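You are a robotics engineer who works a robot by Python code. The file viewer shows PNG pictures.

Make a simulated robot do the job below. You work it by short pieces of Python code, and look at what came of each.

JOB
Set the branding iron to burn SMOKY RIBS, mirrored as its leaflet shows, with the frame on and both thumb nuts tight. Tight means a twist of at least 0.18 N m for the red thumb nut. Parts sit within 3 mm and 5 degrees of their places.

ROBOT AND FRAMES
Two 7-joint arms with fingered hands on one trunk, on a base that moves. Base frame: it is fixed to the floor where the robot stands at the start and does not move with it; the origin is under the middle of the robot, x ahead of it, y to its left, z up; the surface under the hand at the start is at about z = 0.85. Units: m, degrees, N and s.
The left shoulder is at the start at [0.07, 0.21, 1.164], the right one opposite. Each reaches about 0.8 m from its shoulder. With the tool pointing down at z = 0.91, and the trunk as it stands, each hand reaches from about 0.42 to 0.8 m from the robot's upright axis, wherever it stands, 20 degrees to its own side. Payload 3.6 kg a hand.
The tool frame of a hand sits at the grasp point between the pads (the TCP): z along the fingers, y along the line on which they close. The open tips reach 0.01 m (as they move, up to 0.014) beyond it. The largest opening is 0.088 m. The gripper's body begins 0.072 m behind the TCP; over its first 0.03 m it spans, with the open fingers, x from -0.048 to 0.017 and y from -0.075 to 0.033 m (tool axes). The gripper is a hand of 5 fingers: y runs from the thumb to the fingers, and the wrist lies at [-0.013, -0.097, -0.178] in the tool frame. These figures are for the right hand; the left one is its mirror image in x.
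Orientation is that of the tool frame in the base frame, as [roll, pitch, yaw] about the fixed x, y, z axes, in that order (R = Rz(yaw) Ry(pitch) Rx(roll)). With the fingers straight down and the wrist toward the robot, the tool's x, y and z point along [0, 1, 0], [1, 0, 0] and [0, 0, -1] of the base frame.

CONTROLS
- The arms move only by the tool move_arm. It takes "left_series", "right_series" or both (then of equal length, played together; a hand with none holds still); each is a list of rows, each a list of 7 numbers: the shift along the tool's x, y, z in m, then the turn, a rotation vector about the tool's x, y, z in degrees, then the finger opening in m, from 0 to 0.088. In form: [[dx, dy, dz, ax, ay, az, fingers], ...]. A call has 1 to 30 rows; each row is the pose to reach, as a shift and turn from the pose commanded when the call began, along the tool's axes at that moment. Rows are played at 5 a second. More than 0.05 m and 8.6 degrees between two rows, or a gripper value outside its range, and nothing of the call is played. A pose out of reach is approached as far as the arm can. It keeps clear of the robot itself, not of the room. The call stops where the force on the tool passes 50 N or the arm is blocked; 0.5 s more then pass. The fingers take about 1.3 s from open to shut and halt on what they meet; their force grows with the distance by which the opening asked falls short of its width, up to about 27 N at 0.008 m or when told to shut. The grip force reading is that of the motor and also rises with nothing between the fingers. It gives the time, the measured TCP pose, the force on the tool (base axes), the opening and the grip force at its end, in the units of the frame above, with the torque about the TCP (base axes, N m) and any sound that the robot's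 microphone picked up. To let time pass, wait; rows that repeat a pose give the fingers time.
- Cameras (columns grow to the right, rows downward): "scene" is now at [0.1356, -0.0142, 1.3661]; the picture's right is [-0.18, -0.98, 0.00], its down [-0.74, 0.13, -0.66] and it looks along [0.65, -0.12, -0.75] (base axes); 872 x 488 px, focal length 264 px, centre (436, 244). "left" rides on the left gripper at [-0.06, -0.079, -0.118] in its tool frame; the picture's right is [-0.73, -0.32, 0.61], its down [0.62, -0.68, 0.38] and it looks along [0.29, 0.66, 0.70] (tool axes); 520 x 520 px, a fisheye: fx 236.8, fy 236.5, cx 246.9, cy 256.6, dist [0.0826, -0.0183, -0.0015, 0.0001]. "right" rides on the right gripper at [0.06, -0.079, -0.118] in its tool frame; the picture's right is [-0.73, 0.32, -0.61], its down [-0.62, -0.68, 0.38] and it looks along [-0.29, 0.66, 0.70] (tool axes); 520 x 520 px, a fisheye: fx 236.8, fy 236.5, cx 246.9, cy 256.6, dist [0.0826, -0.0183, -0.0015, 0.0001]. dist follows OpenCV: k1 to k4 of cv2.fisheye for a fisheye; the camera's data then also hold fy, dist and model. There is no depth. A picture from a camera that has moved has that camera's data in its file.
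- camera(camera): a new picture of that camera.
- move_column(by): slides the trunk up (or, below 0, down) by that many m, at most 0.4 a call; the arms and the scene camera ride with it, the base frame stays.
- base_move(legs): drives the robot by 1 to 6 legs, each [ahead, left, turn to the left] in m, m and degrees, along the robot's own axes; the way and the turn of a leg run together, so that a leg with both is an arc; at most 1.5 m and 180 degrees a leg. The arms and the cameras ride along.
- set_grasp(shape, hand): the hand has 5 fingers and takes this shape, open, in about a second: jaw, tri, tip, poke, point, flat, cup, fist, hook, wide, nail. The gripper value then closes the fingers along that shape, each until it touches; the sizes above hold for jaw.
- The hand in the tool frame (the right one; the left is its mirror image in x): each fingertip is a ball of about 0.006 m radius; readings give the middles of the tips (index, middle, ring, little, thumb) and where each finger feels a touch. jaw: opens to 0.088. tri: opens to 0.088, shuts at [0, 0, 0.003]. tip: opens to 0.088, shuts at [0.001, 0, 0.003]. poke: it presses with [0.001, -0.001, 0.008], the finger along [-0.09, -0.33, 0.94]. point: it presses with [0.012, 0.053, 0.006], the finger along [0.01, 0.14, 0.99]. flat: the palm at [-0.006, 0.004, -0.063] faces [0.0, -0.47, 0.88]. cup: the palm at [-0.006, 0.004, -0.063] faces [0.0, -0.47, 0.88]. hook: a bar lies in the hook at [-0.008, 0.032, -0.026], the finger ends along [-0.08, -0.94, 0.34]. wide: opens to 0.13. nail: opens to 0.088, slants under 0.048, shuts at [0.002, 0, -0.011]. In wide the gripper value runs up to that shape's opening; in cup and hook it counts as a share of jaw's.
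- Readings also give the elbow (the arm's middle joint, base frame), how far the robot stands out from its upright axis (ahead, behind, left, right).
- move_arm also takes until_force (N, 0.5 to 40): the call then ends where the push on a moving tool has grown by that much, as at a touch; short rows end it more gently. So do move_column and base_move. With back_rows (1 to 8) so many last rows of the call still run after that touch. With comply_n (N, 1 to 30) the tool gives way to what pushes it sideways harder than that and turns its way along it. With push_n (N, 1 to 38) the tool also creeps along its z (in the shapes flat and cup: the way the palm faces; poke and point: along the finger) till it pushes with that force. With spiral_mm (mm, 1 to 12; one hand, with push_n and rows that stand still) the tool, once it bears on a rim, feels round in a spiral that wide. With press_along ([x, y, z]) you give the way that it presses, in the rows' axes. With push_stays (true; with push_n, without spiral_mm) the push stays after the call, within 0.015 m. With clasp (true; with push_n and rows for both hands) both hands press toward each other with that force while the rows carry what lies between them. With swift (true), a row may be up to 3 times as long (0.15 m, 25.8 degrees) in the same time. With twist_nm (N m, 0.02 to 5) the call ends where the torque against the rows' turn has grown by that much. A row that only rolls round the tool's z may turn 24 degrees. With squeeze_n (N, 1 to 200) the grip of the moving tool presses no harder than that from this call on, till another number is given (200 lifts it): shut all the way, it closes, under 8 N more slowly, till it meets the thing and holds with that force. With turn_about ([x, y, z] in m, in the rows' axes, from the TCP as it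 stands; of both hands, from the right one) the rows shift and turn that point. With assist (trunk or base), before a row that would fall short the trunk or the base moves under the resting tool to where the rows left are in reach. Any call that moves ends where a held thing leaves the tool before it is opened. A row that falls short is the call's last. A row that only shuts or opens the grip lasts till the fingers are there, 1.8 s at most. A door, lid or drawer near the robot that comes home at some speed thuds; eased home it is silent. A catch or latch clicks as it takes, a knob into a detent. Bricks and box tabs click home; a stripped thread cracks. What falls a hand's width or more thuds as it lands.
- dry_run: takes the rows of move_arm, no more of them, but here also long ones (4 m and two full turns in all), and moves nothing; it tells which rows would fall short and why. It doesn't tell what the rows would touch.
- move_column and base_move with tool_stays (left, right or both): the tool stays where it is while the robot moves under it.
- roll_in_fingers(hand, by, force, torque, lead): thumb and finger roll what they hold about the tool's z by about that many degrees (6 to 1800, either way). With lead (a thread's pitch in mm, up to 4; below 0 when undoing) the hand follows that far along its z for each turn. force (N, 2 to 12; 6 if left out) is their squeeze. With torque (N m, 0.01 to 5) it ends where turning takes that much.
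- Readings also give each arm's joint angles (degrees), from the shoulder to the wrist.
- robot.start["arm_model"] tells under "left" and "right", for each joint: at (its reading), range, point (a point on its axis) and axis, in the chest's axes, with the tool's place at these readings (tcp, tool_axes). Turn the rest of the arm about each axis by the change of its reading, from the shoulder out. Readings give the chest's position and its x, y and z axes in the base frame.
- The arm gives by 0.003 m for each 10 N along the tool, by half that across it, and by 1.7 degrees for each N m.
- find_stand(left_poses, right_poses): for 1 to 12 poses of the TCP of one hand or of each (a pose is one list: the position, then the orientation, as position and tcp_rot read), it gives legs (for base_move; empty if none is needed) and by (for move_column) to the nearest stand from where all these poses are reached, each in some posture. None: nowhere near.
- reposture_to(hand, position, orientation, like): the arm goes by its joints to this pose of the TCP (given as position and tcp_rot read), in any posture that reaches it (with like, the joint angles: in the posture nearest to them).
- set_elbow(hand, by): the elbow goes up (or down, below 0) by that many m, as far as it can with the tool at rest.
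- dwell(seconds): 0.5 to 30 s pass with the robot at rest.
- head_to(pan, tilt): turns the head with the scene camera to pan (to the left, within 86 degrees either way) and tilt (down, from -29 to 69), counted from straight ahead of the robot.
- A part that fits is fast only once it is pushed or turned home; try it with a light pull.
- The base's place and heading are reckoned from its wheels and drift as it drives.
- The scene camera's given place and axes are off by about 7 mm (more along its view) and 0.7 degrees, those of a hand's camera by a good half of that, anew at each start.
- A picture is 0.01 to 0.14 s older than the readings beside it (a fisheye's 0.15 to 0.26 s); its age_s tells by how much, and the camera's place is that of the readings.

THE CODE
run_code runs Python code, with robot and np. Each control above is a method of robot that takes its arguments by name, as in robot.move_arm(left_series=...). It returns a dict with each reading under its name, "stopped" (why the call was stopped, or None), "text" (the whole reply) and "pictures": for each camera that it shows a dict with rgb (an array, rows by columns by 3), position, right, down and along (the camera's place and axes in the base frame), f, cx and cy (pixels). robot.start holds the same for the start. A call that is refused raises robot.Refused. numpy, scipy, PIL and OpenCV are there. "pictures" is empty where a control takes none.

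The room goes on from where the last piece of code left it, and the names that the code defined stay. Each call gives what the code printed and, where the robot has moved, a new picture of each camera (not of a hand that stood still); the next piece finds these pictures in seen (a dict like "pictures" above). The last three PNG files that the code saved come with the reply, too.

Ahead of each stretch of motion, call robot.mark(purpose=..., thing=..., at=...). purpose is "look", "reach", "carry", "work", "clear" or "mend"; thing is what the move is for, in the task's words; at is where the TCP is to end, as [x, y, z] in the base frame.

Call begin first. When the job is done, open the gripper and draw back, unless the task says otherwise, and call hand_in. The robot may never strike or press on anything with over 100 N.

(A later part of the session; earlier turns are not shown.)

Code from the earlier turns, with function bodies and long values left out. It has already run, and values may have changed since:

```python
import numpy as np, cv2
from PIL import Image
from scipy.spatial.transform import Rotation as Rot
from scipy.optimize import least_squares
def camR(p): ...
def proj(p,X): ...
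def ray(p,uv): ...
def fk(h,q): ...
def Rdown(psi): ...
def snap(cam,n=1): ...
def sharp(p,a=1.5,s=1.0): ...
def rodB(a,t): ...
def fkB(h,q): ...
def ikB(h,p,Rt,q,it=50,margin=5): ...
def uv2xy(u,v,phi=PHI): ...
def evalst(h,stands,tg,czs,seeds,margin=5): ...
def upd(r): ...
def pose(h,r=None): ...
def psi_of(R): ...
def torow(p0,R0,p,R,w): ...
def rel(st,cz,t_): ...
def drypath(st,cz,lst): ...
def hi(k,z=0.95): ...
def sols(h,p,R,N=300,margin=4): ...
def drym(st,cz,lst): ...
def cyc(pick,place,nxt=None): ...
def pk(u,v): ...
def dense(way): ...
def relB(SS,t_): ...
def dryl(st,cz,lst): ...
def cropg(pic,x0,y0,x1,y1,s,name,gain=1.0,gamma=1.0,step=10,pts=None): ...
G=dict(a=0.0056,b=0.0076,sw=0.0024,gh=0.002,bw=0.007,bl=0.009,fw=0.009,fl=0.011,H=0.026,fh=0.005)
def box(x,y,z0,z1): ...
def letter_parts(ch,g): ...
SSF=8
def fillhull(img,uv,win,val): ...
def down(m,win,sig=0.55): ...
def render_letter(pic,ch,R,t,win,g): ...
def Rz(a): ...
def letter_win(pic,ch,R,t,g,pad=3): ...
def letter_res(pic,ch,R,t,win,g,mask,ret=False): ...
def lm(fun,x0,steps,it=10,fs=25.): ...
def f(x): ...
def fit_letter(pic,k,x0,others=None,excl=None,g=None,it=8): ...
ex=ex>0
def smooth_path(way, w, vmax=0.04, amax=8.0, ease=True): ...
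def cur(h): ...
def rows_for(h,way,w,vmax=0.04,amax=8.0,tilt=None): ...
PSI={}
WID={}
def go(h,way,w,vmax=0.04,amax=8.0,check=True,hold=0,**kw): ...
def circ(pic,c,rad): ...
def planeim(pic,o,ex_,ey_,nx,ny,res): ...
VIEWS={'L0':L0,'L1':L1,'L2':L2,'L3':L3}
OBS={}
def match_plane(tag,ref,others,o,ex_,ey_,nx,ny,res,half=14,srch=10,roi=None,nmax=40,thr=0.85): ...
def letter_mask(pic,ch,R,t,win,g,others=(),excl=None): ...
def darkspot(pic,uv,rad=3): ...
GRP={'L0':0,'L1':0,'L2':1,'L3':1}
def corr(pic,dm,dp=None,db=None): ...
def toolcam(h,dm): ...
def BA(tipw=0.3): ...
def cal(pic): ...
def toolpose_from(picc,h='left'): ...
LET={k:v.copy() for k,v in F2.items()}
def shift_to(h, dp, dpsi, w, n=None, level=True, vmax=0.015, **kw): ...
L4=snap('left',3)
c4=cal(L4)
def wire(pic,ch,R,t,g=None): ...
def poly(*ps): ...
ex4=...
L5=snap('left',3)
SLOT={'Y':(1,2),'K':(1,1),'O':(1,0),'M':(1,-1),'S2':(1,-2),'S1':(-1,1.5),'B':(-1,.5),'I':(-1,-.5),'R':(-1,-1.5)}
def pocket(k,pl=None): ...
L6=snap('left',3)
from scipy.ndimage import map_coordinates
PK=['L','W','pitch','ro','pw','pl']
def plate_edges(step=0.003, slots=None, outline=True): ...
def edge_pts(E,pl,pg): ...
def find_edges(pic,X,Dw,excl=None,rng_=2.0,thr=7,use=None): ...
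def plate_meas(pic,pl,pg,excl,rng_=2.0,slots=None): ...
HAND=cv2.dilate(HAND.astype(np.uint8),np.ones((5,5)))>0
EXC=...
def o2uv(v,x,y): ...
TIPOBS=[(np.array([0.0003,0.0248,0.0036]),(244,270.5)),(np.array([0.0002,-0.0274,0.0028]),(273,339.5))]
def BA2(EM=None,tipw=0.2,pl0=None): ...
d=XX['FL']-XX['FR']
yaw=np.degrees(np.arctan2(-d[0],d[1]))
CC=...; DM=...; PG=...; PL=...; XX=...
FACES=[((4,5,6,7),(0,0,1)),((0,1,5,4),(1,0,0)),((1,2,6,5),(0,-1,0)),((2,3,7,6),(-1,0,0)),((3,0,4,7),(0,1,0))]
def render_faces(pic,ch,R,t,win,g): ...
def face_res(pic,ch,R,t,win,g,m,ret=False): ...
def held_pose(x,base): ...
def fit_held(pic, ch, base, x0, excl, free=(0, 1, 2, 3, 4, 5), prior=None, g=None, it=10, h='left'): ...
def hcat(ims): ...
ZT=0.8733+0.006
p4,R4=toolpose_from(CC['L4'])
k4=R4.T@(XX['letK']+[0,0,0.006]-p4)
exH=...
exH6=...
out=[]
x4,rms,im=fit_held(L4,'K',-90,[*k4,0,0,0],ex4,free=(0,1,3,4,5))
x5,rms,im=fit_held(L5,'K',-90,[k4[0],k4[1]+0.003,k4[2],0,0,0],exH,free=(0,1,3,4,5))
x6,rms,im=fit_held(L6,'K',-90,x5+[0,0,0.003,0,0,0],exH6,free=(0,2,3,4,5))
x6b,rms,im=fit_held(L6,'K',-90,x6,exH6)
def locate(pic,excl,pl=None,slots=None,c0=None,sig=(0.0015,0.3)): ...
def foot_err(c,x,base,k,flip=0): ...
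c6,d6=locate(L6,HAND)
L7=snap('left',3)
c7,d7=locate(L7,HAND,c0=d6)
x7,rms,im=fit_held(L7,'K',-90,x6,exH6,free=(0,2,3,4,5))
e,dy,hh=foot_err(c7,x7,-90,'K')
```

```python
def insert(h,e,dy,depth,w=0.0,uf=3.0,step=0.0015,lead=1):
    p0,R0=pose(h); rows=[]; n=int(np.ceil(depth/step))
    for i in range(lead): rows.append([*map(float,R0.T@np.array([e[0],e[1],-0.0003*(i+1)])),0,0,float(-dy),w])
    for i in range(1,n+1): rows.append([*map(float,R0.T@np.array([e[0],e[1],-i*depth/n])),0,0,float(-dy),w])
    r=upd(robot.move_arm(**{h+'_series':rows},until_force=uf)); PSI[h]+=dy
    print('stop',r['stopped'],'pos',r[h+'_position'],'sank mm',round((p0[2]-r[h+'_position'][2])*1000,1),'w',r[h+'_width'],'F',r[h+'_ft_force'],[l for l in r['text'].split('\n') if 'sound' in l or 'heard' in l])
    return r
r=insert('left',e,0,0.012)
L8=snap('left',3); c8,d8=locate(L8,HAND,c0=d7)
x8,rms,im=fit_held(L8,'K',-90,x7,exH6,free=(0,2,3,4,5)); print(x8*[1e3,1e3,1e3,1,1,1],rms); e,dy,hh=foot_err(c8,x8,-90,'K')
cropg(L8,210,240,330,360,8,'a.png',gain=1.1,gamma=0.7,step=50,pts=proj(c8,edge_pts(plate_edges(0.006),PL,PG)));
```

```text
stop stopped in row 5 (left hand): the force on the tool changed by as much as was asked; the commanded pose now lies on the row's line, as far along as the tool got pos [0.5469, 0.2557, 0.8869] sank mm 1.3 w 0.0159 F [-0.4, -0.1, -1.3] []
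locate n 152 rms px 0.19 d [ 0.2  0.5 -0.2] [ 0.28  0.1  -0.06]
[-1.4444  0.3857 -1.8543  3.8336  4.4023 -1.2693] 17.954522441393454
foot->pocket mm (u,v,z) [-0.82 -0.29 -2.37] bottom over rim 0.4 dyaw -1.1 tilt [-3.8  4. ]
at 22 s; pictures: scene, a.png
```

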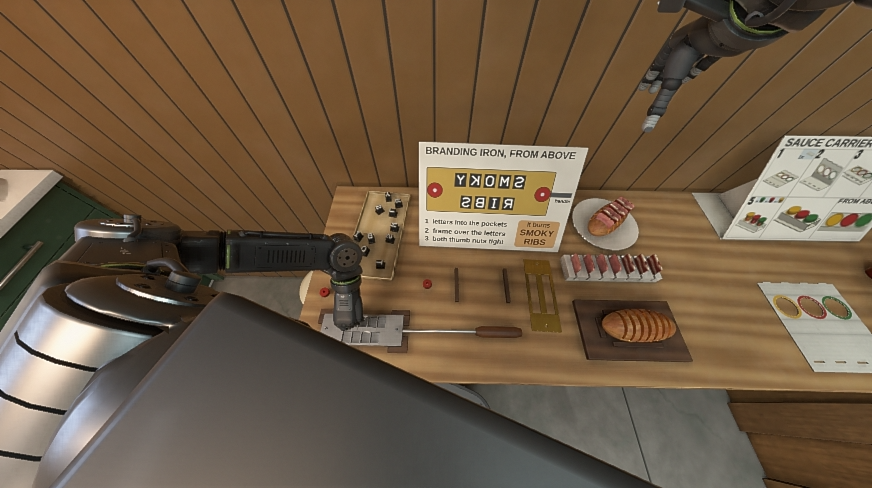

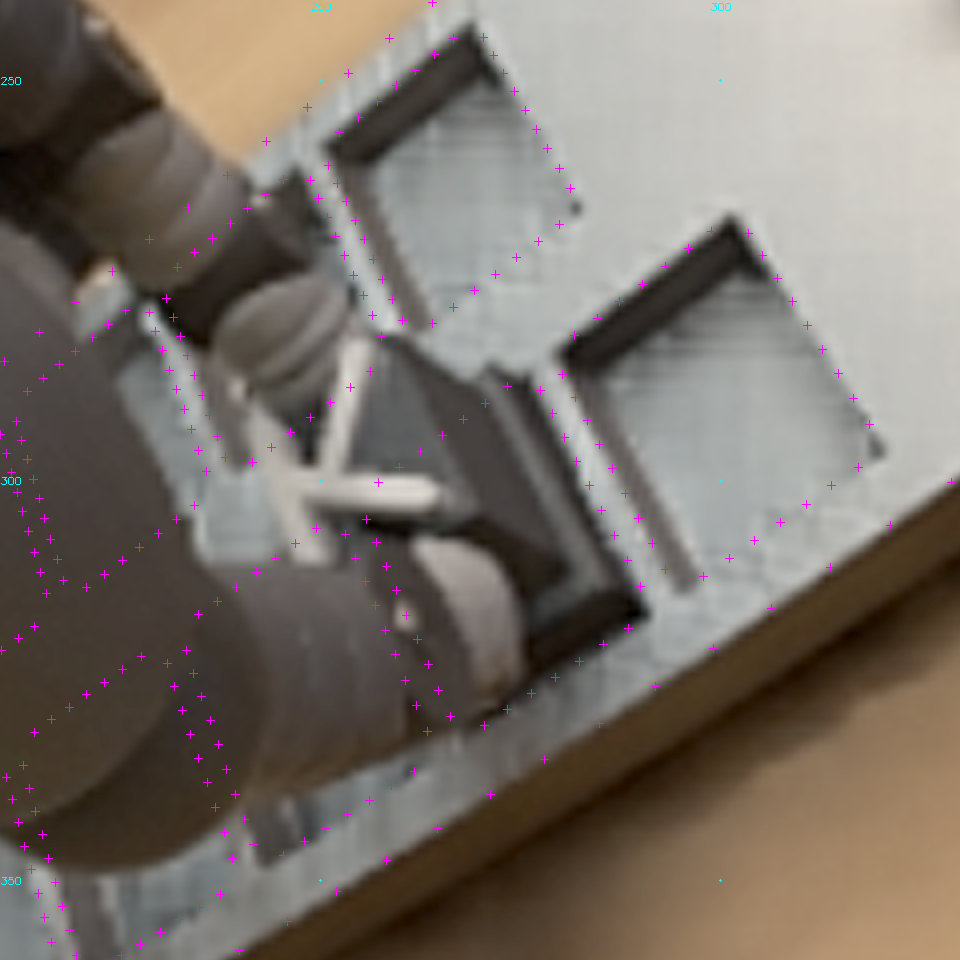

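```python
ee=Rz(PL[3])@np.array([-0.0011,-0.0004,0])
r=insert('left',ee,-0.7,0.009,uf=2.5,step=0.001,lead=2)
L9=snap('left',3); c9,d9=locate(L9,HAND,c0=d8)
x9,rms,im=fit_held(L9,'K',-90,x8,exH6,free=(0,2,3,4,5)); print(x9*[1e3,1e3,1e3,1,1,1],rms); e,dy,hh=foot_err(c9,x9,-90,'K')
cropg(L9,210,240,330,360,8,'a.png',gain=1.1,gamma=0.7,step=50,pts=proj(c9,edge_pts(plate_edges(0.006),PL,PG)));
```

```text
stop stopped in row 11 (left hand): the force on the tool changed by as much as was asked; the commanded pose now lies on the row's line, as far along as the tool got pos [0.5451, 0.2548, 0.8817] sank mm 5.2 w 0.0142 F [-0.1, -0.2, 0.3] []
locate n 141 rms px 0.21 d [ 0.8 -0.4  1.1] [ 0.23  0.02 -0.28]
[-0.553   0.3857 -0.5667 -0.5461  1.0432 -1.8942] 18.26798582945292
foot->pocket mm (u,v,z) [ 1.44 -0.06  4.88] bottom over rim -6.9 dyaw -0.3 tilt [0.7 0.7]
at 25 s; pictures: scene, left, a.png
```

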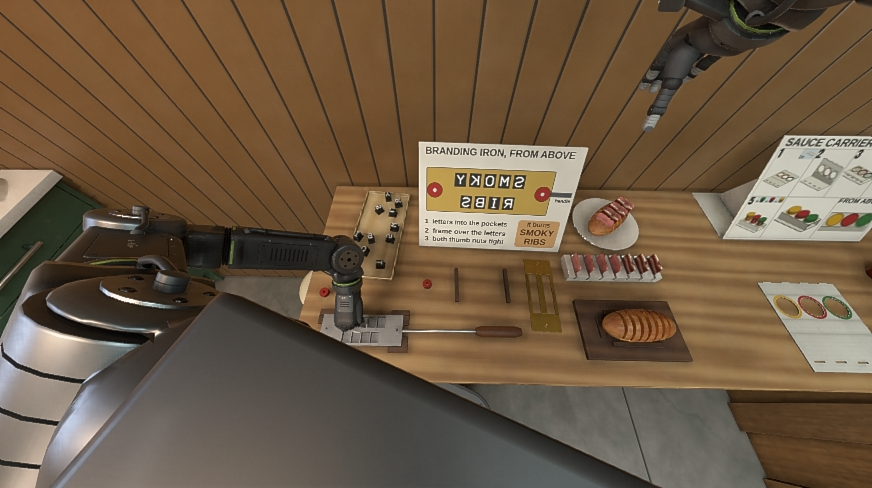

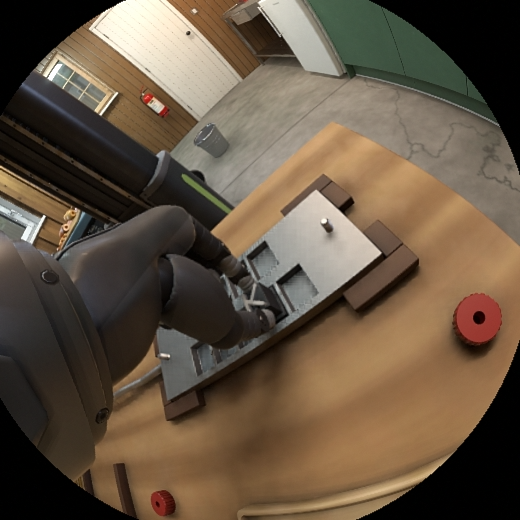

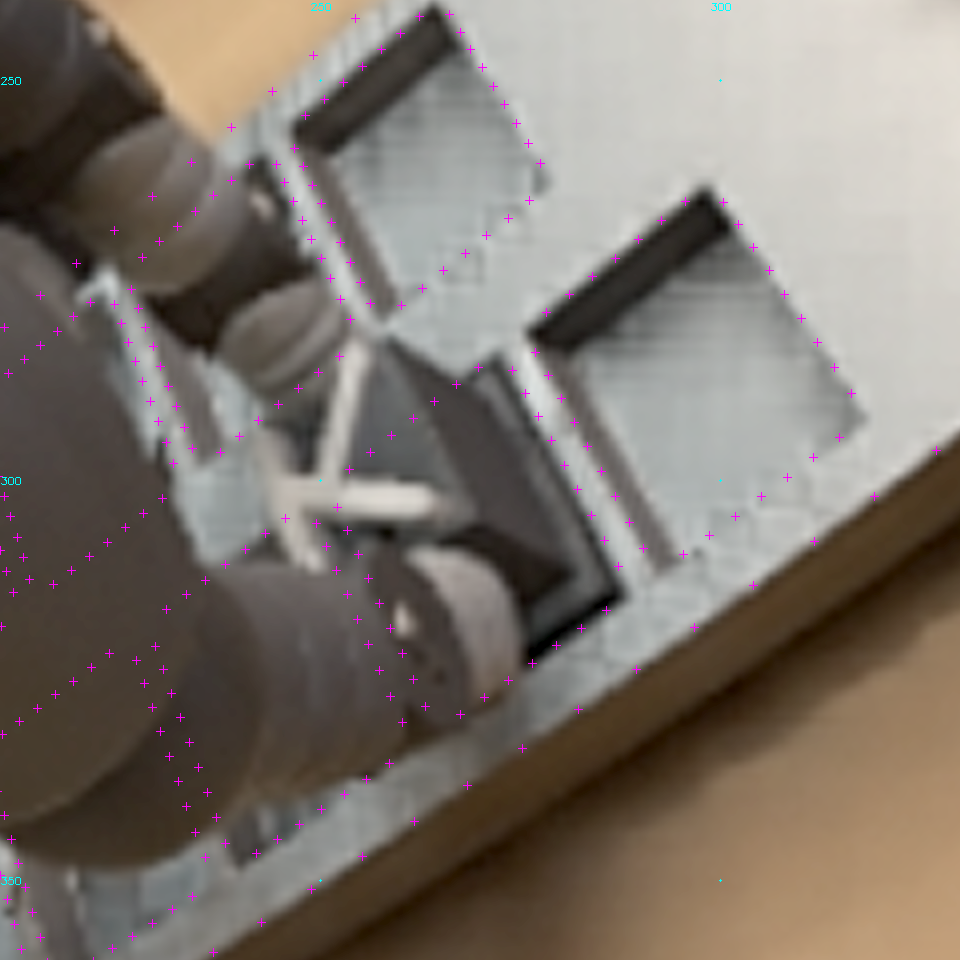

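```python
for k in LET:
    LET[k]=fit_letter(CC['L2'],k,LET[k]+[-0.0015,-0.001,ZT-LET[k][2],0],dict(LET),ex,it=5)[0]; print(k,LET[k])
def release_go(h,wopen,way,w,vmax=0.04,check=True):
    WID[h]=wopen; rows,D,Wd=rows_for(h,way,w,vmax); rows=[[0,0,0,0,0,0,wopen]]+rows
    assert len(rows)<=30,len(rows)
    if check:
        t=robot.dry_run(**{h+'_series':rows})['text'].split('\n')[0]
        if 'every row is in reach' not in t: raise RuntimeError(t)
    r=upd(robot.move_arm(**{h+'_series':rows})); PSI[h]=D[-1,3]; WID[h]=float(Wd[-1]); c=cur(h)
    print(h,'rows',len(rows),'stop',r['stopped'],'pos',c[:3],'rot',r[h+'_tcp_rot'],'err mm',((c[:3]-D[-1,:3])*1000).round(1),'w',r[h+'_width'],'q',r[h+'_joint angles'])
    return r
def release_lift(h,wopen,up=0.024):
    p0,R0=pose(h); rows=[[0,0,0,0,0,0,wopen]]+[[*map(float,R0.T@np.array([0,0,up*s])),0,0,0,wopen] for s in (0.35,1.0)]
    r=upd(robot.move_arm(**{h+'_series':rows})); WID[h]=wopen; print('stop',r['stopped'],r[h+'_position'],r[h+'_width']); return r
c=cur('left'); s=LET['S1']; ps=s[3]-90
robot.mark(purpose='clear',thing='letter K',at=[float(c[0]),float(c[1]),float(c[2]+0.024)])
release_lift('left',0.028); La=snap('left',1)
robot.mark(purpose='reach',thing='letter S',at=[float(s[0]),float(s[1]),0.871])
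c=cur('left')
r=go('left',[[c[0]+0.01,c[1]-0.003,0.92,-186],[s[0]-0.012,s[1]+0.005,0.915,ps-8],[s[0],s[1],0.893,ps]],0.028)
Lb=snap('left',3)
Image.fromarray(hcat([cropg(La,210,230,340,360,5,None,gain=1.1,gamma=0.7,step=50),cropg(Lb,210,230,340,360,5,None,gain=1.3,gamma=0.7)])).save('a.png')
```

```text
K [  0.7085   0.2373   0.8793 146.1651]
O [  0.7497   0.2066   0.8793 -28.7648]
I [  0.8066   0.2218   0.8793 -38.3689]
B [0.7906 0.184  0.8793 2.3206]
S1 [ 0.7756  0.127   0.8793 63.2868]
M [ 0.814   0.1075  0.8793 66.1215]
S2 [  0.8955   0.1449   0.8793 -60.9844]
R [ 0.9067  0.0798  0.8793 87.5444]
Y [  0.9439   0.1092   0.8793 176.2275]
L [ 0.8717  0.1037  0.8793 65.4434]
T [   0.6944    0.1675    0.8793 -104.466 ]
stop None [0.5454, 0.2551, 0.9026] 0.0275
left rows 23 stop None pos [0.7756 0.1274 0.8942] rot [-179.9, 0.0, 63.3] err mm [0.  0.4 1.2] w 0.0275 grip 0.0 F [-0.2, 1.3, -0.6]
at 32 s; pictures: scene, left, a.png
```

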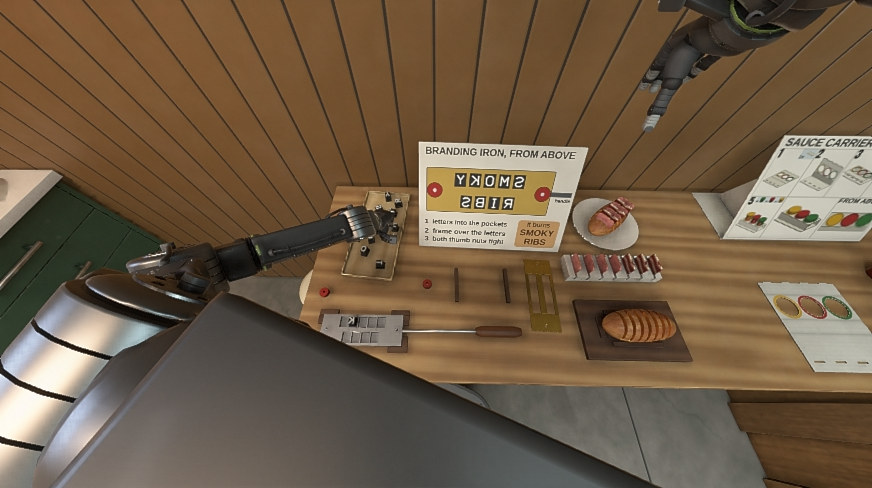

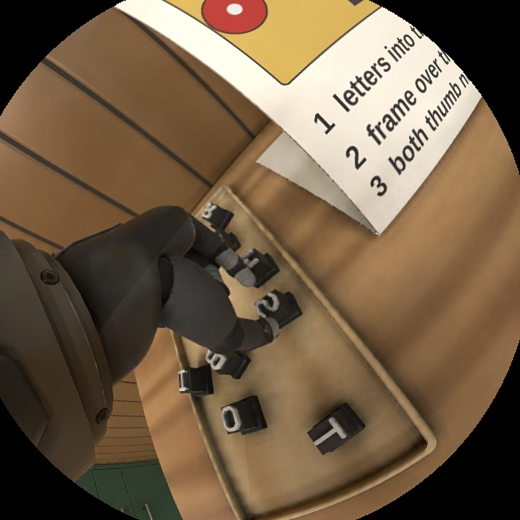

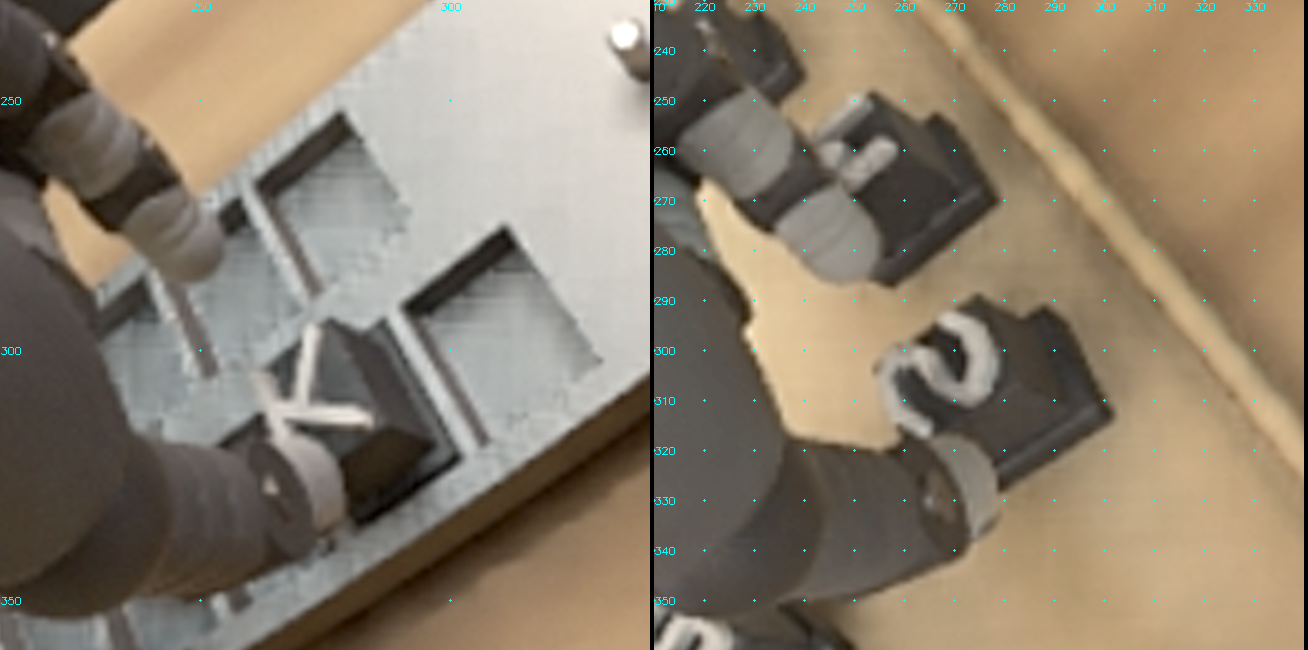

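```python
OPEN=cv2.dilate(poly([(0,230),(60,250),(120,218),(165,202),(190,208),(222,236),(244,262),(254,274),(254,283),(247,286),(234,277),(222,268),(230,295),(236,317),(268,316),(278,323),(279,336),(268,343),(222,356),(195,348),(165,328),(150,360),(118,385),(112,430),(80,480),(0,480)]).astype(np.uint8),np.ones((3,3)))>0
INTRAY=set(LET)-{'K'}
def tray_locate(pic,k,excl=OPEN):
    c=cal(pic); obs=[]; tl=[]; oth={j:LET[j] for j in INTRAY}
    for j in INTRAY:
        uv=proj(c,LET[j][:3]-[0,0,0.008]); q=np.round(uv).astype(int)
        if np.hypot(*(uv-[247,257]))>225 or excl[q[1]-3:q[1]+4,q[0]-3:q[0]+4].any() and j!=k or np.linalg.norm(LET[j][:3]-c['position'])>0.27: continue
        x,rms,im=fit_letter(c,j,LET[j],oth,excl,it=5); tl.append(im); obs.append((j,proj(c,x[:3]-[0,0,0.006]),x,rms))
    f=lambda a: np.r_[np.concatenate([(proj(corr(pic,DM,a),LET[j][:3]-[0,0,0.006])-uv)/(0.5 if j!=k else 0.3) for j,uv,_,_ in obs]),a[:3]/0.001,a[3:]/np.radians([0.12,0.12,0.25])]
    s=least_squares(f,np.zeros(6),loss='soft_l1',x_scale=0.001); print('tray d',(s.x[:3]*1000).round(1),np.degrees(s.x[3:]).round(2),[(j,((x-LET[j])*[1e3,1e3,0,1])[[0,1,3]].round(1).tolist(),round(float(r),1)) for j,_,x,r in obs])
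    c=corr(pic,DM,s.x); x,rms,im=fit_letter(c,k,LET[k],oth,excl,it=5)
    Image.fromarray(np.hstack(tl)).save('t.png'); return c,x
GY=0.0003
def pick(k,pic,off,deep=0.0085,sq=7,wopen=None):
    c,x=tray_locate(pic,k); pt,Rt=toolpose_from(c); ps=(x[3]+LET[k][3])/2+off; ps+=360*np.round((psi_of(Rt)-ps)/360)
    tgt=np.array([x[0],x[1],ZT-deep])-Rdown(ps)@np.array([-0.0002,GY,0]); dp=tgt-pt; dpsi=ps-psi_of(Rt); print(k,x,'shift',(dp*1000).round(1),round(dpsi,1))
    p0,R0=pose('left'); w=WID['left']
    rows=[[*map(float,R0.T@(dp*[1,1,s])),0,0,float(-dpsi),w] for s in (0.3,0.75,1.0)]; rows+=[rows[-1]]
    r=upd(robot.move_arm(left_series=rows)); PSI['left']+=dpsi; print(r['stopped'],r['left_position'],r['left_ft_force'])
    global Lpre; Lpre=snap('left',1)
    r=upd(robot.move_arm(left_series=[[0,0,0,0,0,0,0.0]],squeeze_n=sq)); WID['left']=0.0
    print('w',r['left_width'],'grip',r['left_finger_force'],'touch',r['left_touch'],'tips',[r['left_fingertips'][i] for i in (0,4)],'F',r['left_ft_force']); return r
r=pick('S1',Lb,-90)
Lc1=snap('left',3)
Image.fromarray(hcat([cropg(q,220,260,310,350,7,None,gain=1.3,gamma=0.7) for q in (Lpre,Lc1)])).save('a.png')
```

```text
tray d [ 2.1  0.9 -0.5] [-0.02 -0.01 -0.08] [('O', [-1.9, -0.1, -0.0], 12.0), ('S1', [-1.8, -0.7, 0.0], 10.4), ('T', [-2.3, -0.7, 0.2], 11.8), ('I', [-1.4, 0.1, 0.7], 17.7), ('R', [-1.5, -0.5, -0.2], 11.5)]
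S1 [ 0.7756  0.127   0.8793 63.2985] shift [ -0.   -0.1 -23.4] 0.1
None [0.775, 0.1281, 0.8703] [0.3, 0.7, -0.5]
w 0.0112 grip 7.3 touch [[0.0005, 0.0062, 0.0037], None, None, None, [-0.0008, -0.0094, 0.0033]] tips [[-0.0003, 0.0103, 0.0028], [0.0002, -0.0145, 0.0015]] F [0.0, -0.3, 0.1]
at 35 s; pictures: scene, left, t.png, a.png
```

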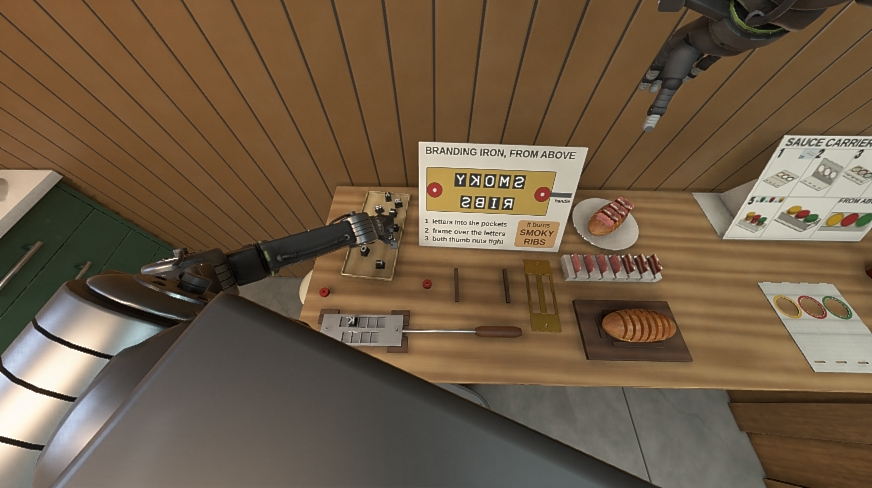

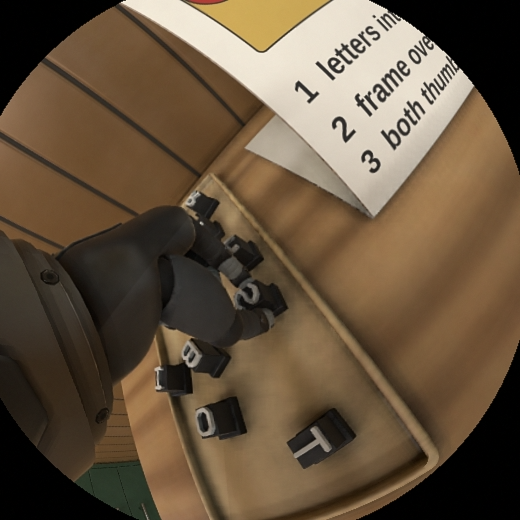

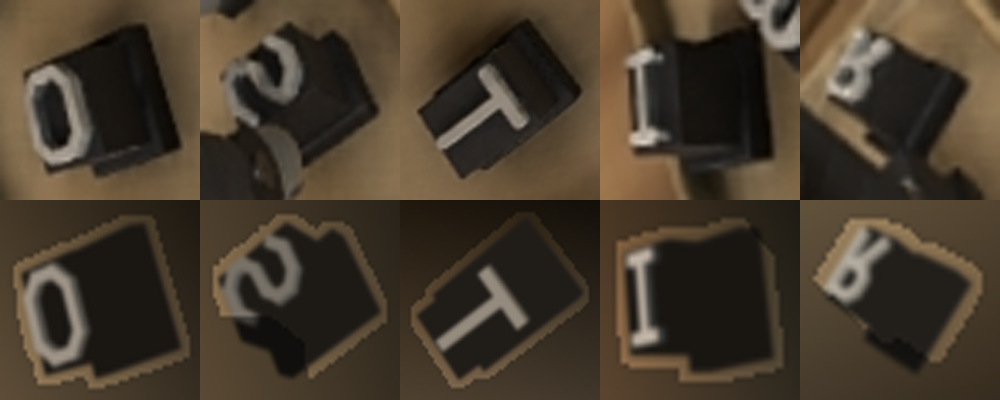

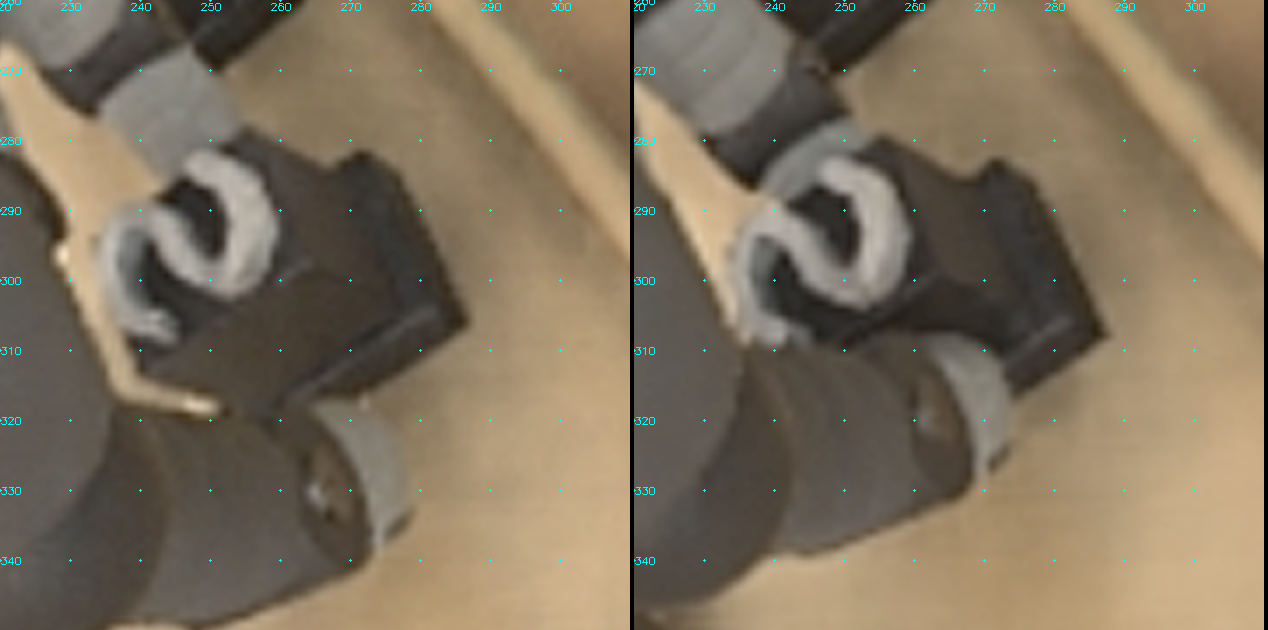

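```python
SHUT=poly([(0,230),(60,250),(120,218),(165,202),(190,208),(222,236),(245,268),(253,277),(253,280),(247,282),(243,286),(238,288),(228,282),(228,290),(236,309),(258,307),(268,307),(275,315),(276,330),(262,338),(222,352),(195,346),(165,328),(150,360),(118,385),(112,430),(80,480),(0,480)])
def held_at_grasp(pic,k,base):
    global INTRAY
    INTRAY=INTRAY-{k}
    try:
        c,_=tray_locate(pic,'T' if 'T' in INTRAY else k,HAND)
    except Exception as ex_: print('no registration',ex_); c=cal(pic)
    pt,Rt=toolpose_from(c); z=pt[2]-ZT
    x,rms,im=fit_held(pic,k,base,[0,0,z,0,0,0],SHUT,free=(0,1,3,4,5)); print('at grasp',(x*[1e3,1e3,1e3,1,1,1]).round(2),round(rms,1)); return x,im
xg,img=held_at_grasp(Lc1,'S1',0)
def carry(k,ps,ztop=0.918,zend=0.8905,via=None):
    pk_=pocket(k); c=cur('left'); c[3]=PSI['left']
    robot.mark(purpose='carry',thing='letter '+k[0],at=[float(pk_[0]),float(pk_[1]),0.873])
    p0,R0=pose('left'); lift=[0.003,0.010,0.022]
    pre=[[*map(float,R0.T@np.array([0,0,z])),0,0,0,0.0] for z in lift]
    d=pk_[:2]-c[:2]; d/=np.linalg.norm(d); sg=np.sign(ps-c[3])*min(6,abs(ps-c[3])/5)
    way=[[c[0],c[1],c[2]+0.022,c[3]],[*(c[:2]+0.012*d),ztop,c[3]+sg]]+(via or [])+[[*(pk_[:2]-0.012*d),ztop-0.002,ps-sg],[pk_[0],pk_[1],zend,ps]]
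    D,Wd=smooth_path(way,[0]*len(way),0.033,8.0)
    rows=pre+[torow(p0,R0,d_[:3],Rdown(d_[3]),0.0) for d_ in D]
    if len(rows)<30: rows+=[rows[-1]]
    t=robot.dry_run(left_series=rows)['text'].split('\n')[0]
    if 'every row is in reach' not in t: raise RuntimeError(t)
    r=upd(robot.move_arm(left_series=rows)); PSI['left']=ps
    print(len(rows),r['stopped'],r['left_position'],r['left_tcp_rot'],'w',r['left_width'],'touch',r['left_touch'],'q',r['left_joint angles']); return r
r=carry('S1',PL[3]-90)
Lh=snap('left',3)
Image.fromarray(hcat([img,cropg(Lh,210,240,330,360,7,None,gain=1.2,gamma=0.7)])).save('a.png')
```

```text
tray d [ 0.2 -0.  -0.8] [-0.01  0.03 -0.01] [('O', [0.4, 0.7, -0.4], 13.6), ('B', [0.5, 0.9, 0.6], 15.9), ('I', [1.1, 0.8, 0.9], 19.8), ('R', [1.9, -0.1, 0.9], 15.2), ('T', [-0.1, 0.4, -0.1], 13.6)]
at grasp [-0.44 -0.73 -9.65  1.47  0.24 -0.16] 10.8
17 None [0.5117, 0.275, 0.8908] [179.7, -0.2, -14.0] w 0.0112 touch [[0.0001, 0.0071, 0.0032], None, None, None, [0.0001, -0.009, 0.0027]] q [-46.6, 81.0, -25.1, 117.3, -67.7, 7.0, 88.2]
at 39 s; pictures: scene, left, t.png, a.png
```

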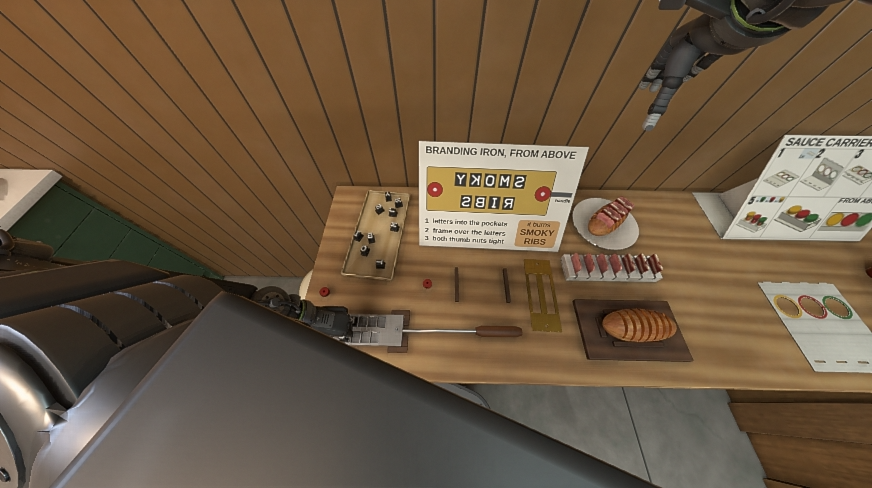

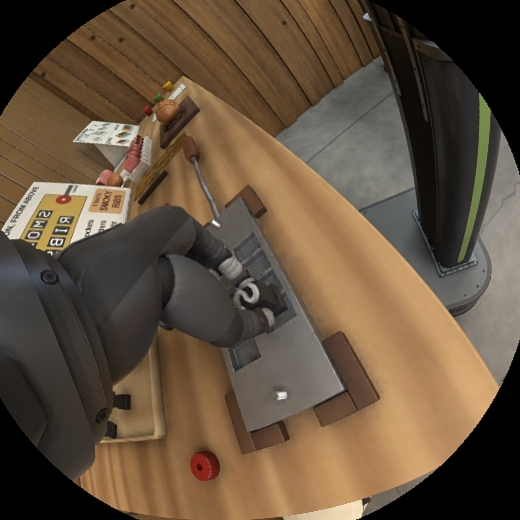

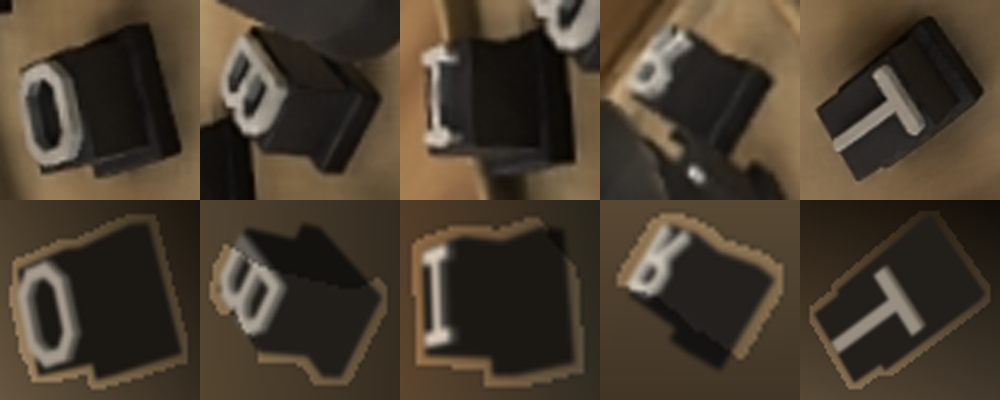

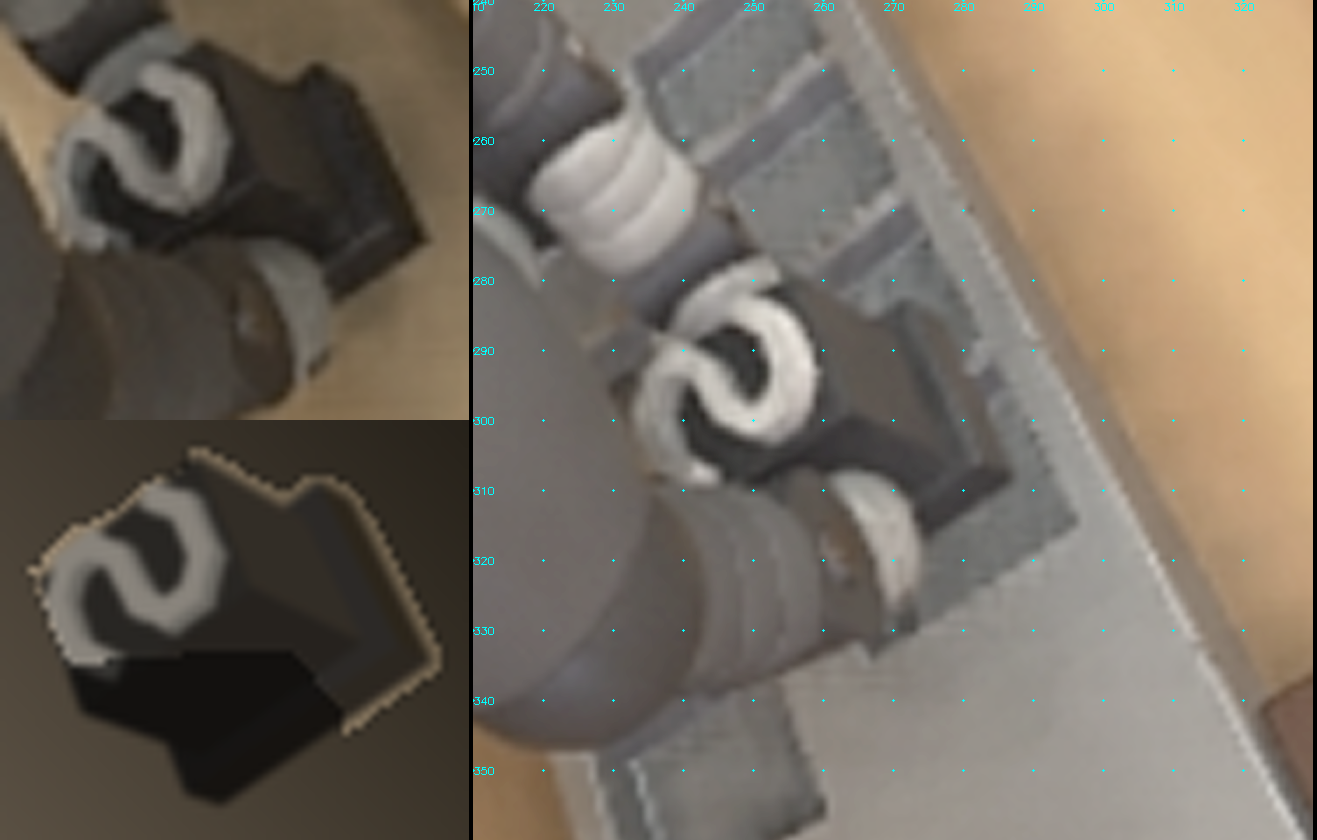

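```python
PLACED={'K':0}
def occl(pic,c=None,extra=None):
    c=c or cal(pic); m=HAND.copy().astype(np.uint8)
    for k in PLACED:
        f,b,s=letter_parts(k,G); uv=proj(c,np.r_[f,b,np.vstack(s)]@Rz(PL[3]).T+pocket(k)+[0,0,0.0205]); cv2.fillConvexPoly(m,cv2.convexHull(np.round(uv).astype(np.int32)),1)
    if extra is not None: m|=extra
    return cv2.dilate(m,np.ones((3,3)))>0
def look_place(k,base,xp,c0=None,flip=0,n=3,free=(0,2,3,4,5),show=True):
    pic=snap('left',n); c,d=locate(pic,occl(pic),c0=c0,slots=[j for j in SLOT if j not in PLACED and j!=k])
    x,rms,im=fit_held(pic,k,base,xp,SHUT,free=free,prior=(xp,np.array([0.002,0.002,0.004,1.0,2.0,1.5]))); print('held',(x*[1e3,1e3,1e3,1,1,1]).round(2),round(rms,1))
    e,dy,hh=foot_err(c,x,base,k,flip)
    tc=toolcam('left',DM); Rl,tl=held_pose(x,base)
    a=cropg(pic,210,240,330,360,7,None,gain=1.2,gamma=0.7,step=50,pts=np.r_[proj(c,edge_pts(plate_edges(0.006),PL,PG))])
    for u,v in wire(tc,k,Rl,tl): cv2.circle(a,(int((u-210)*7),int((v-240)*7)),2,(0,255,0),-1)
    if show: Image.fromarray(hcat([im,a])).save('a.png')
    return pic,c,d,x,e,dy,hh
pic,c,d,x,e,dy,hh=look_place('S1',0,xg)
cropg(pic,190,180,400,460,4,'b.png',gain=1.2,gamma=0.7,step=50,pts=np.r_[proj(c,edge_pts(plate_edges(0.006),PL,PG))]);
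```

```text
locate n 52 rms px 0.25 d [-1.  -2.1 -0.3] [0.04 0.02 0.01]
held [-0.72 -0.73 -9.87  1.98  0.82 -0.93] 16.7
foot->pocket mm (u,v,z) [  0.71   2.25 -13.6 ] bottom over rim 11.6 dyaw -1.1 tilt [-0.9 -1.6]
at 39 s; pictures: a.png, b.png
```

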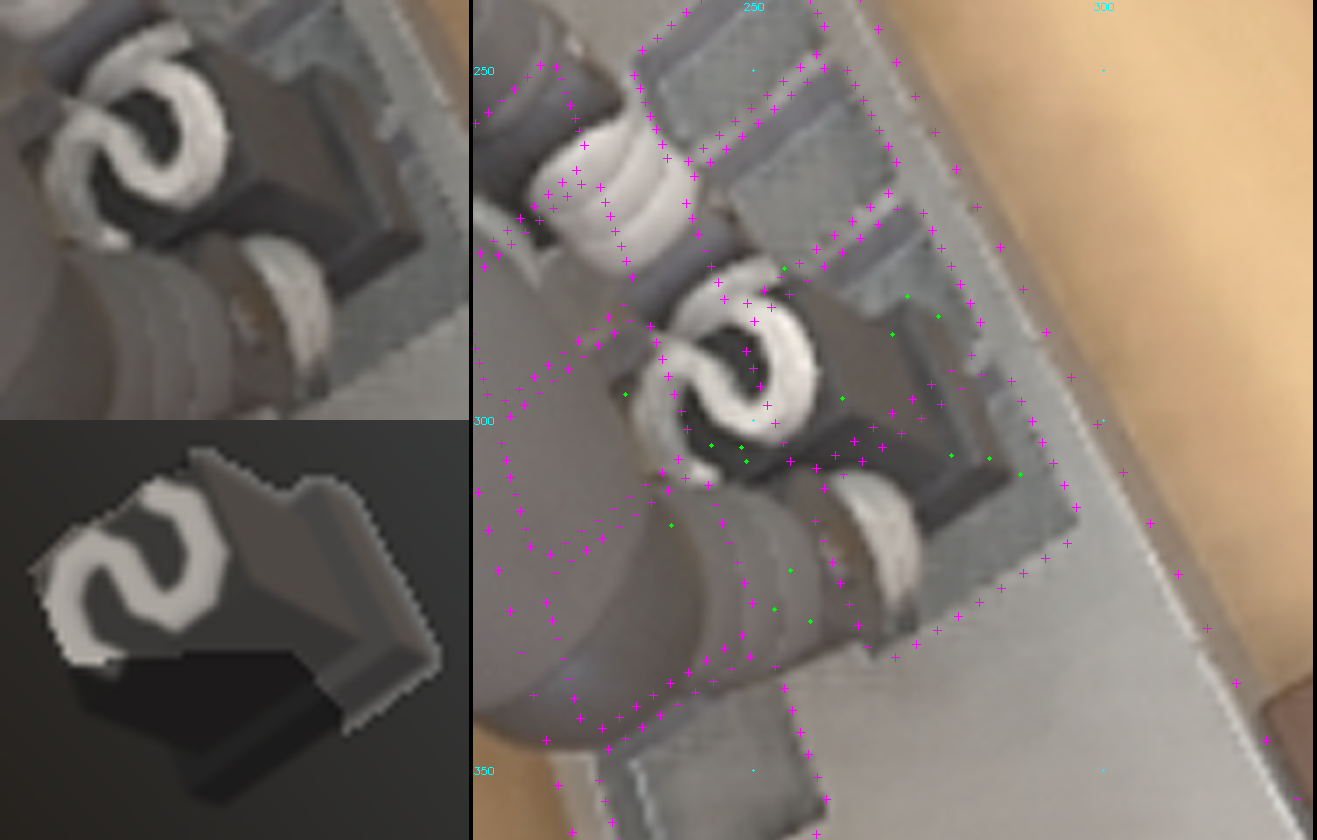

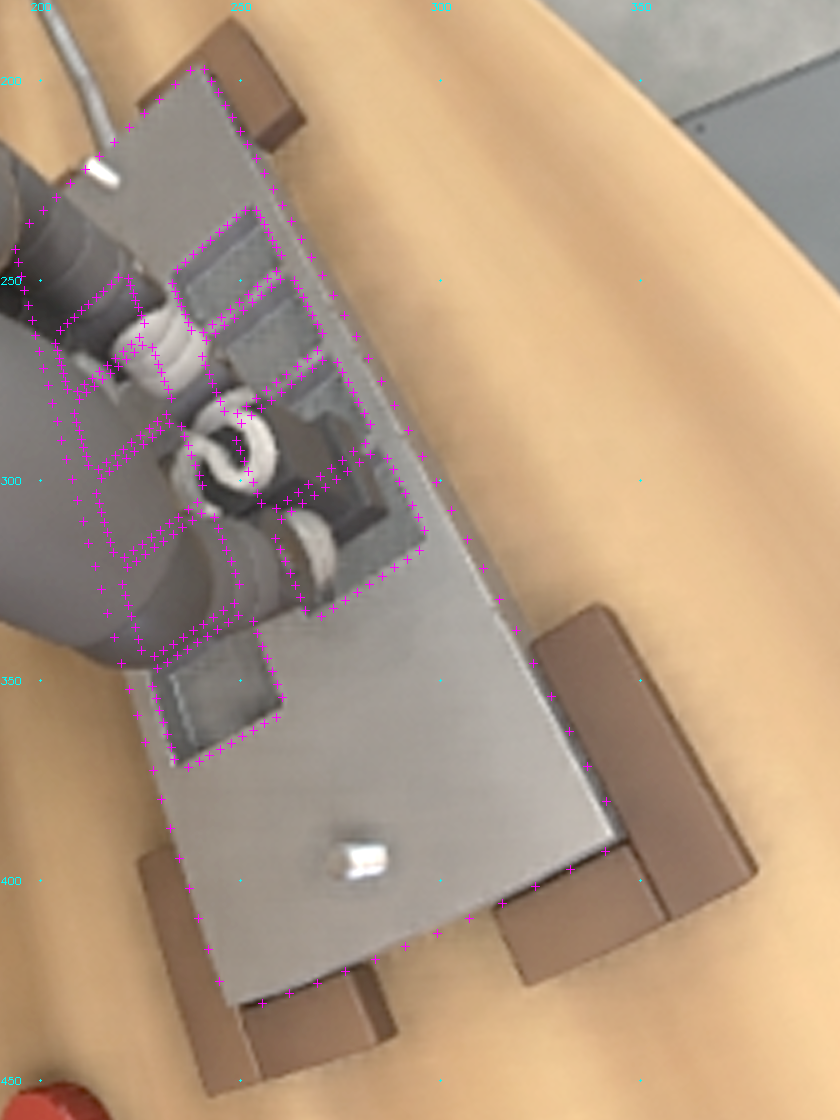

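```python
def plate_meas(pic,pl,pg,excl,rng_=2.0,slots=None):
    E=plate_edges(slots=slots); X=edge_pts(E,pl,pg); Q=Rz(pl[3]); Dw=np.c_[E['D'],np.zeros(len(X))]@Q.T; Nw=np.c_[E['N'],np.zeros(len(X))]@Q.T
    v=pic['position']-X; face=np.sum(v*Nw,1)/np.linalg.norm(v,axis=1)
    use=np.where(E['kind']==1,(face>0.25)|(face<0),(face>0.45)|(face<0))
    q=dict(pic); q['rgb']=255*(pic['rgb']/255.)**0.75
    ok,uv,n=find_edges(q,X,Dw,excl,min(rng_,2.2) if False else rng_,thr=4.5,use=use)
    return {k:E[k][ok] for k in E},uv[ok],n[ok]
for nm,pp,dd in (('L6',L6,d6),('L7',L7,d7)):
    c_,d_=locate(pp,HAND,c0=dd); print(nm,((d_-dd)[:3]*1000).round(2))
def look_place(k,base,xp,c0=None,flip=0,n=3,free=(0,2,3,4,5),show=True):
    pic=snap('left',n); c,d=locate(pic,occl(pic),c0=c0,slots=[j for j in SLOT if j not in PLACED])
    x,rms,im=fit_held(pic,k,base,xp,SHUT,free=free,prior=(xp,np.array([0.002,0.002,0.004,1.0,2.0,1.5]))); print('held',(x*[1e3,1e3,1e3,1,1,1]).round(2),round(rms,1))
    e,dy,hh=foot_err(c,x,base,k,flip)
    tc=toolcam('left',DM); Rl,tl=held_pose(x,base)
    a=cropg(pic,210,240,330,360,7,None,gain=1.2,gamma=0.7,step=50,pts=np.r_[proj(c,edge_pts(plate_edges(0.006),PL,PG))])
    for u,v in wire(tc,k,Rl,tl): cv2.circle(a,(int((u-210)*7),int((v-240)*7)),2,(0,255,0),-1)
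    if show: Image.fromarray(hcat([im,a])).save('a.png')
    return pic,c,d,x,e,dy,hh
pic,c,d,x,e,dy,hh=look_place('S1',0,xg,c0=d)
r=shift_to('left',[e[0],e[1],-(hh-0.0025)],dy*0.7,0.0,n=2)
pic,c,d,x,e,dy,hh=look_place('S1',0,xg,c0=d)
```

```text
locate n 176 rms px 0.26 d [-0.4 -0.4  1.7] [ 0.12 -0.03  0.2 ]
L6 [-0.54  0.17 -0.14]
locate n 155 rms px 0.26 d [-0.9 -1.2  0. ] [ 0.09 -0.05 -0.08]
L7 [-0.8   0.19  0.12]
locate n 100 rms px 0.27 d [-1.5 -0.9  1.1] [0.12 0.1  0.17]
held [-0.72 -0.73 -9.85  1.97  0.94 -0.92] 16.2
foot->pocket mm (u,v,z) [  1.5    0.89 -14.8 ] bottom over rim 12.8 dyaw -1.2 tilt [-0.9 -1.7]
left stop None pos [0.5128, 0.2738, 0.8799] rot [179.8, 0.0, -15.0] w 0.0112 grip 6.6 F [0.7, -0.2, 0.4] tips [[-0.0003, 0.0103, 0.0028], [0.0002, -0.0131, 0.0015]]
locate n 86 rms px 0.24 d [-1.2 -0.3  0.8] [0.39 0.01 0.1 ]
held [-0.74 -0.73 -9.91  2.27  1.07 -0.8 ] 15.1
foot->pocket mm (u,v,z) [ 1.24  0.25 -4.28] bottom over rim 2.3 dyaw -0.3 tilt [-0.9 -2.4]
at 40 s; pictures: scene, left, a.png
```

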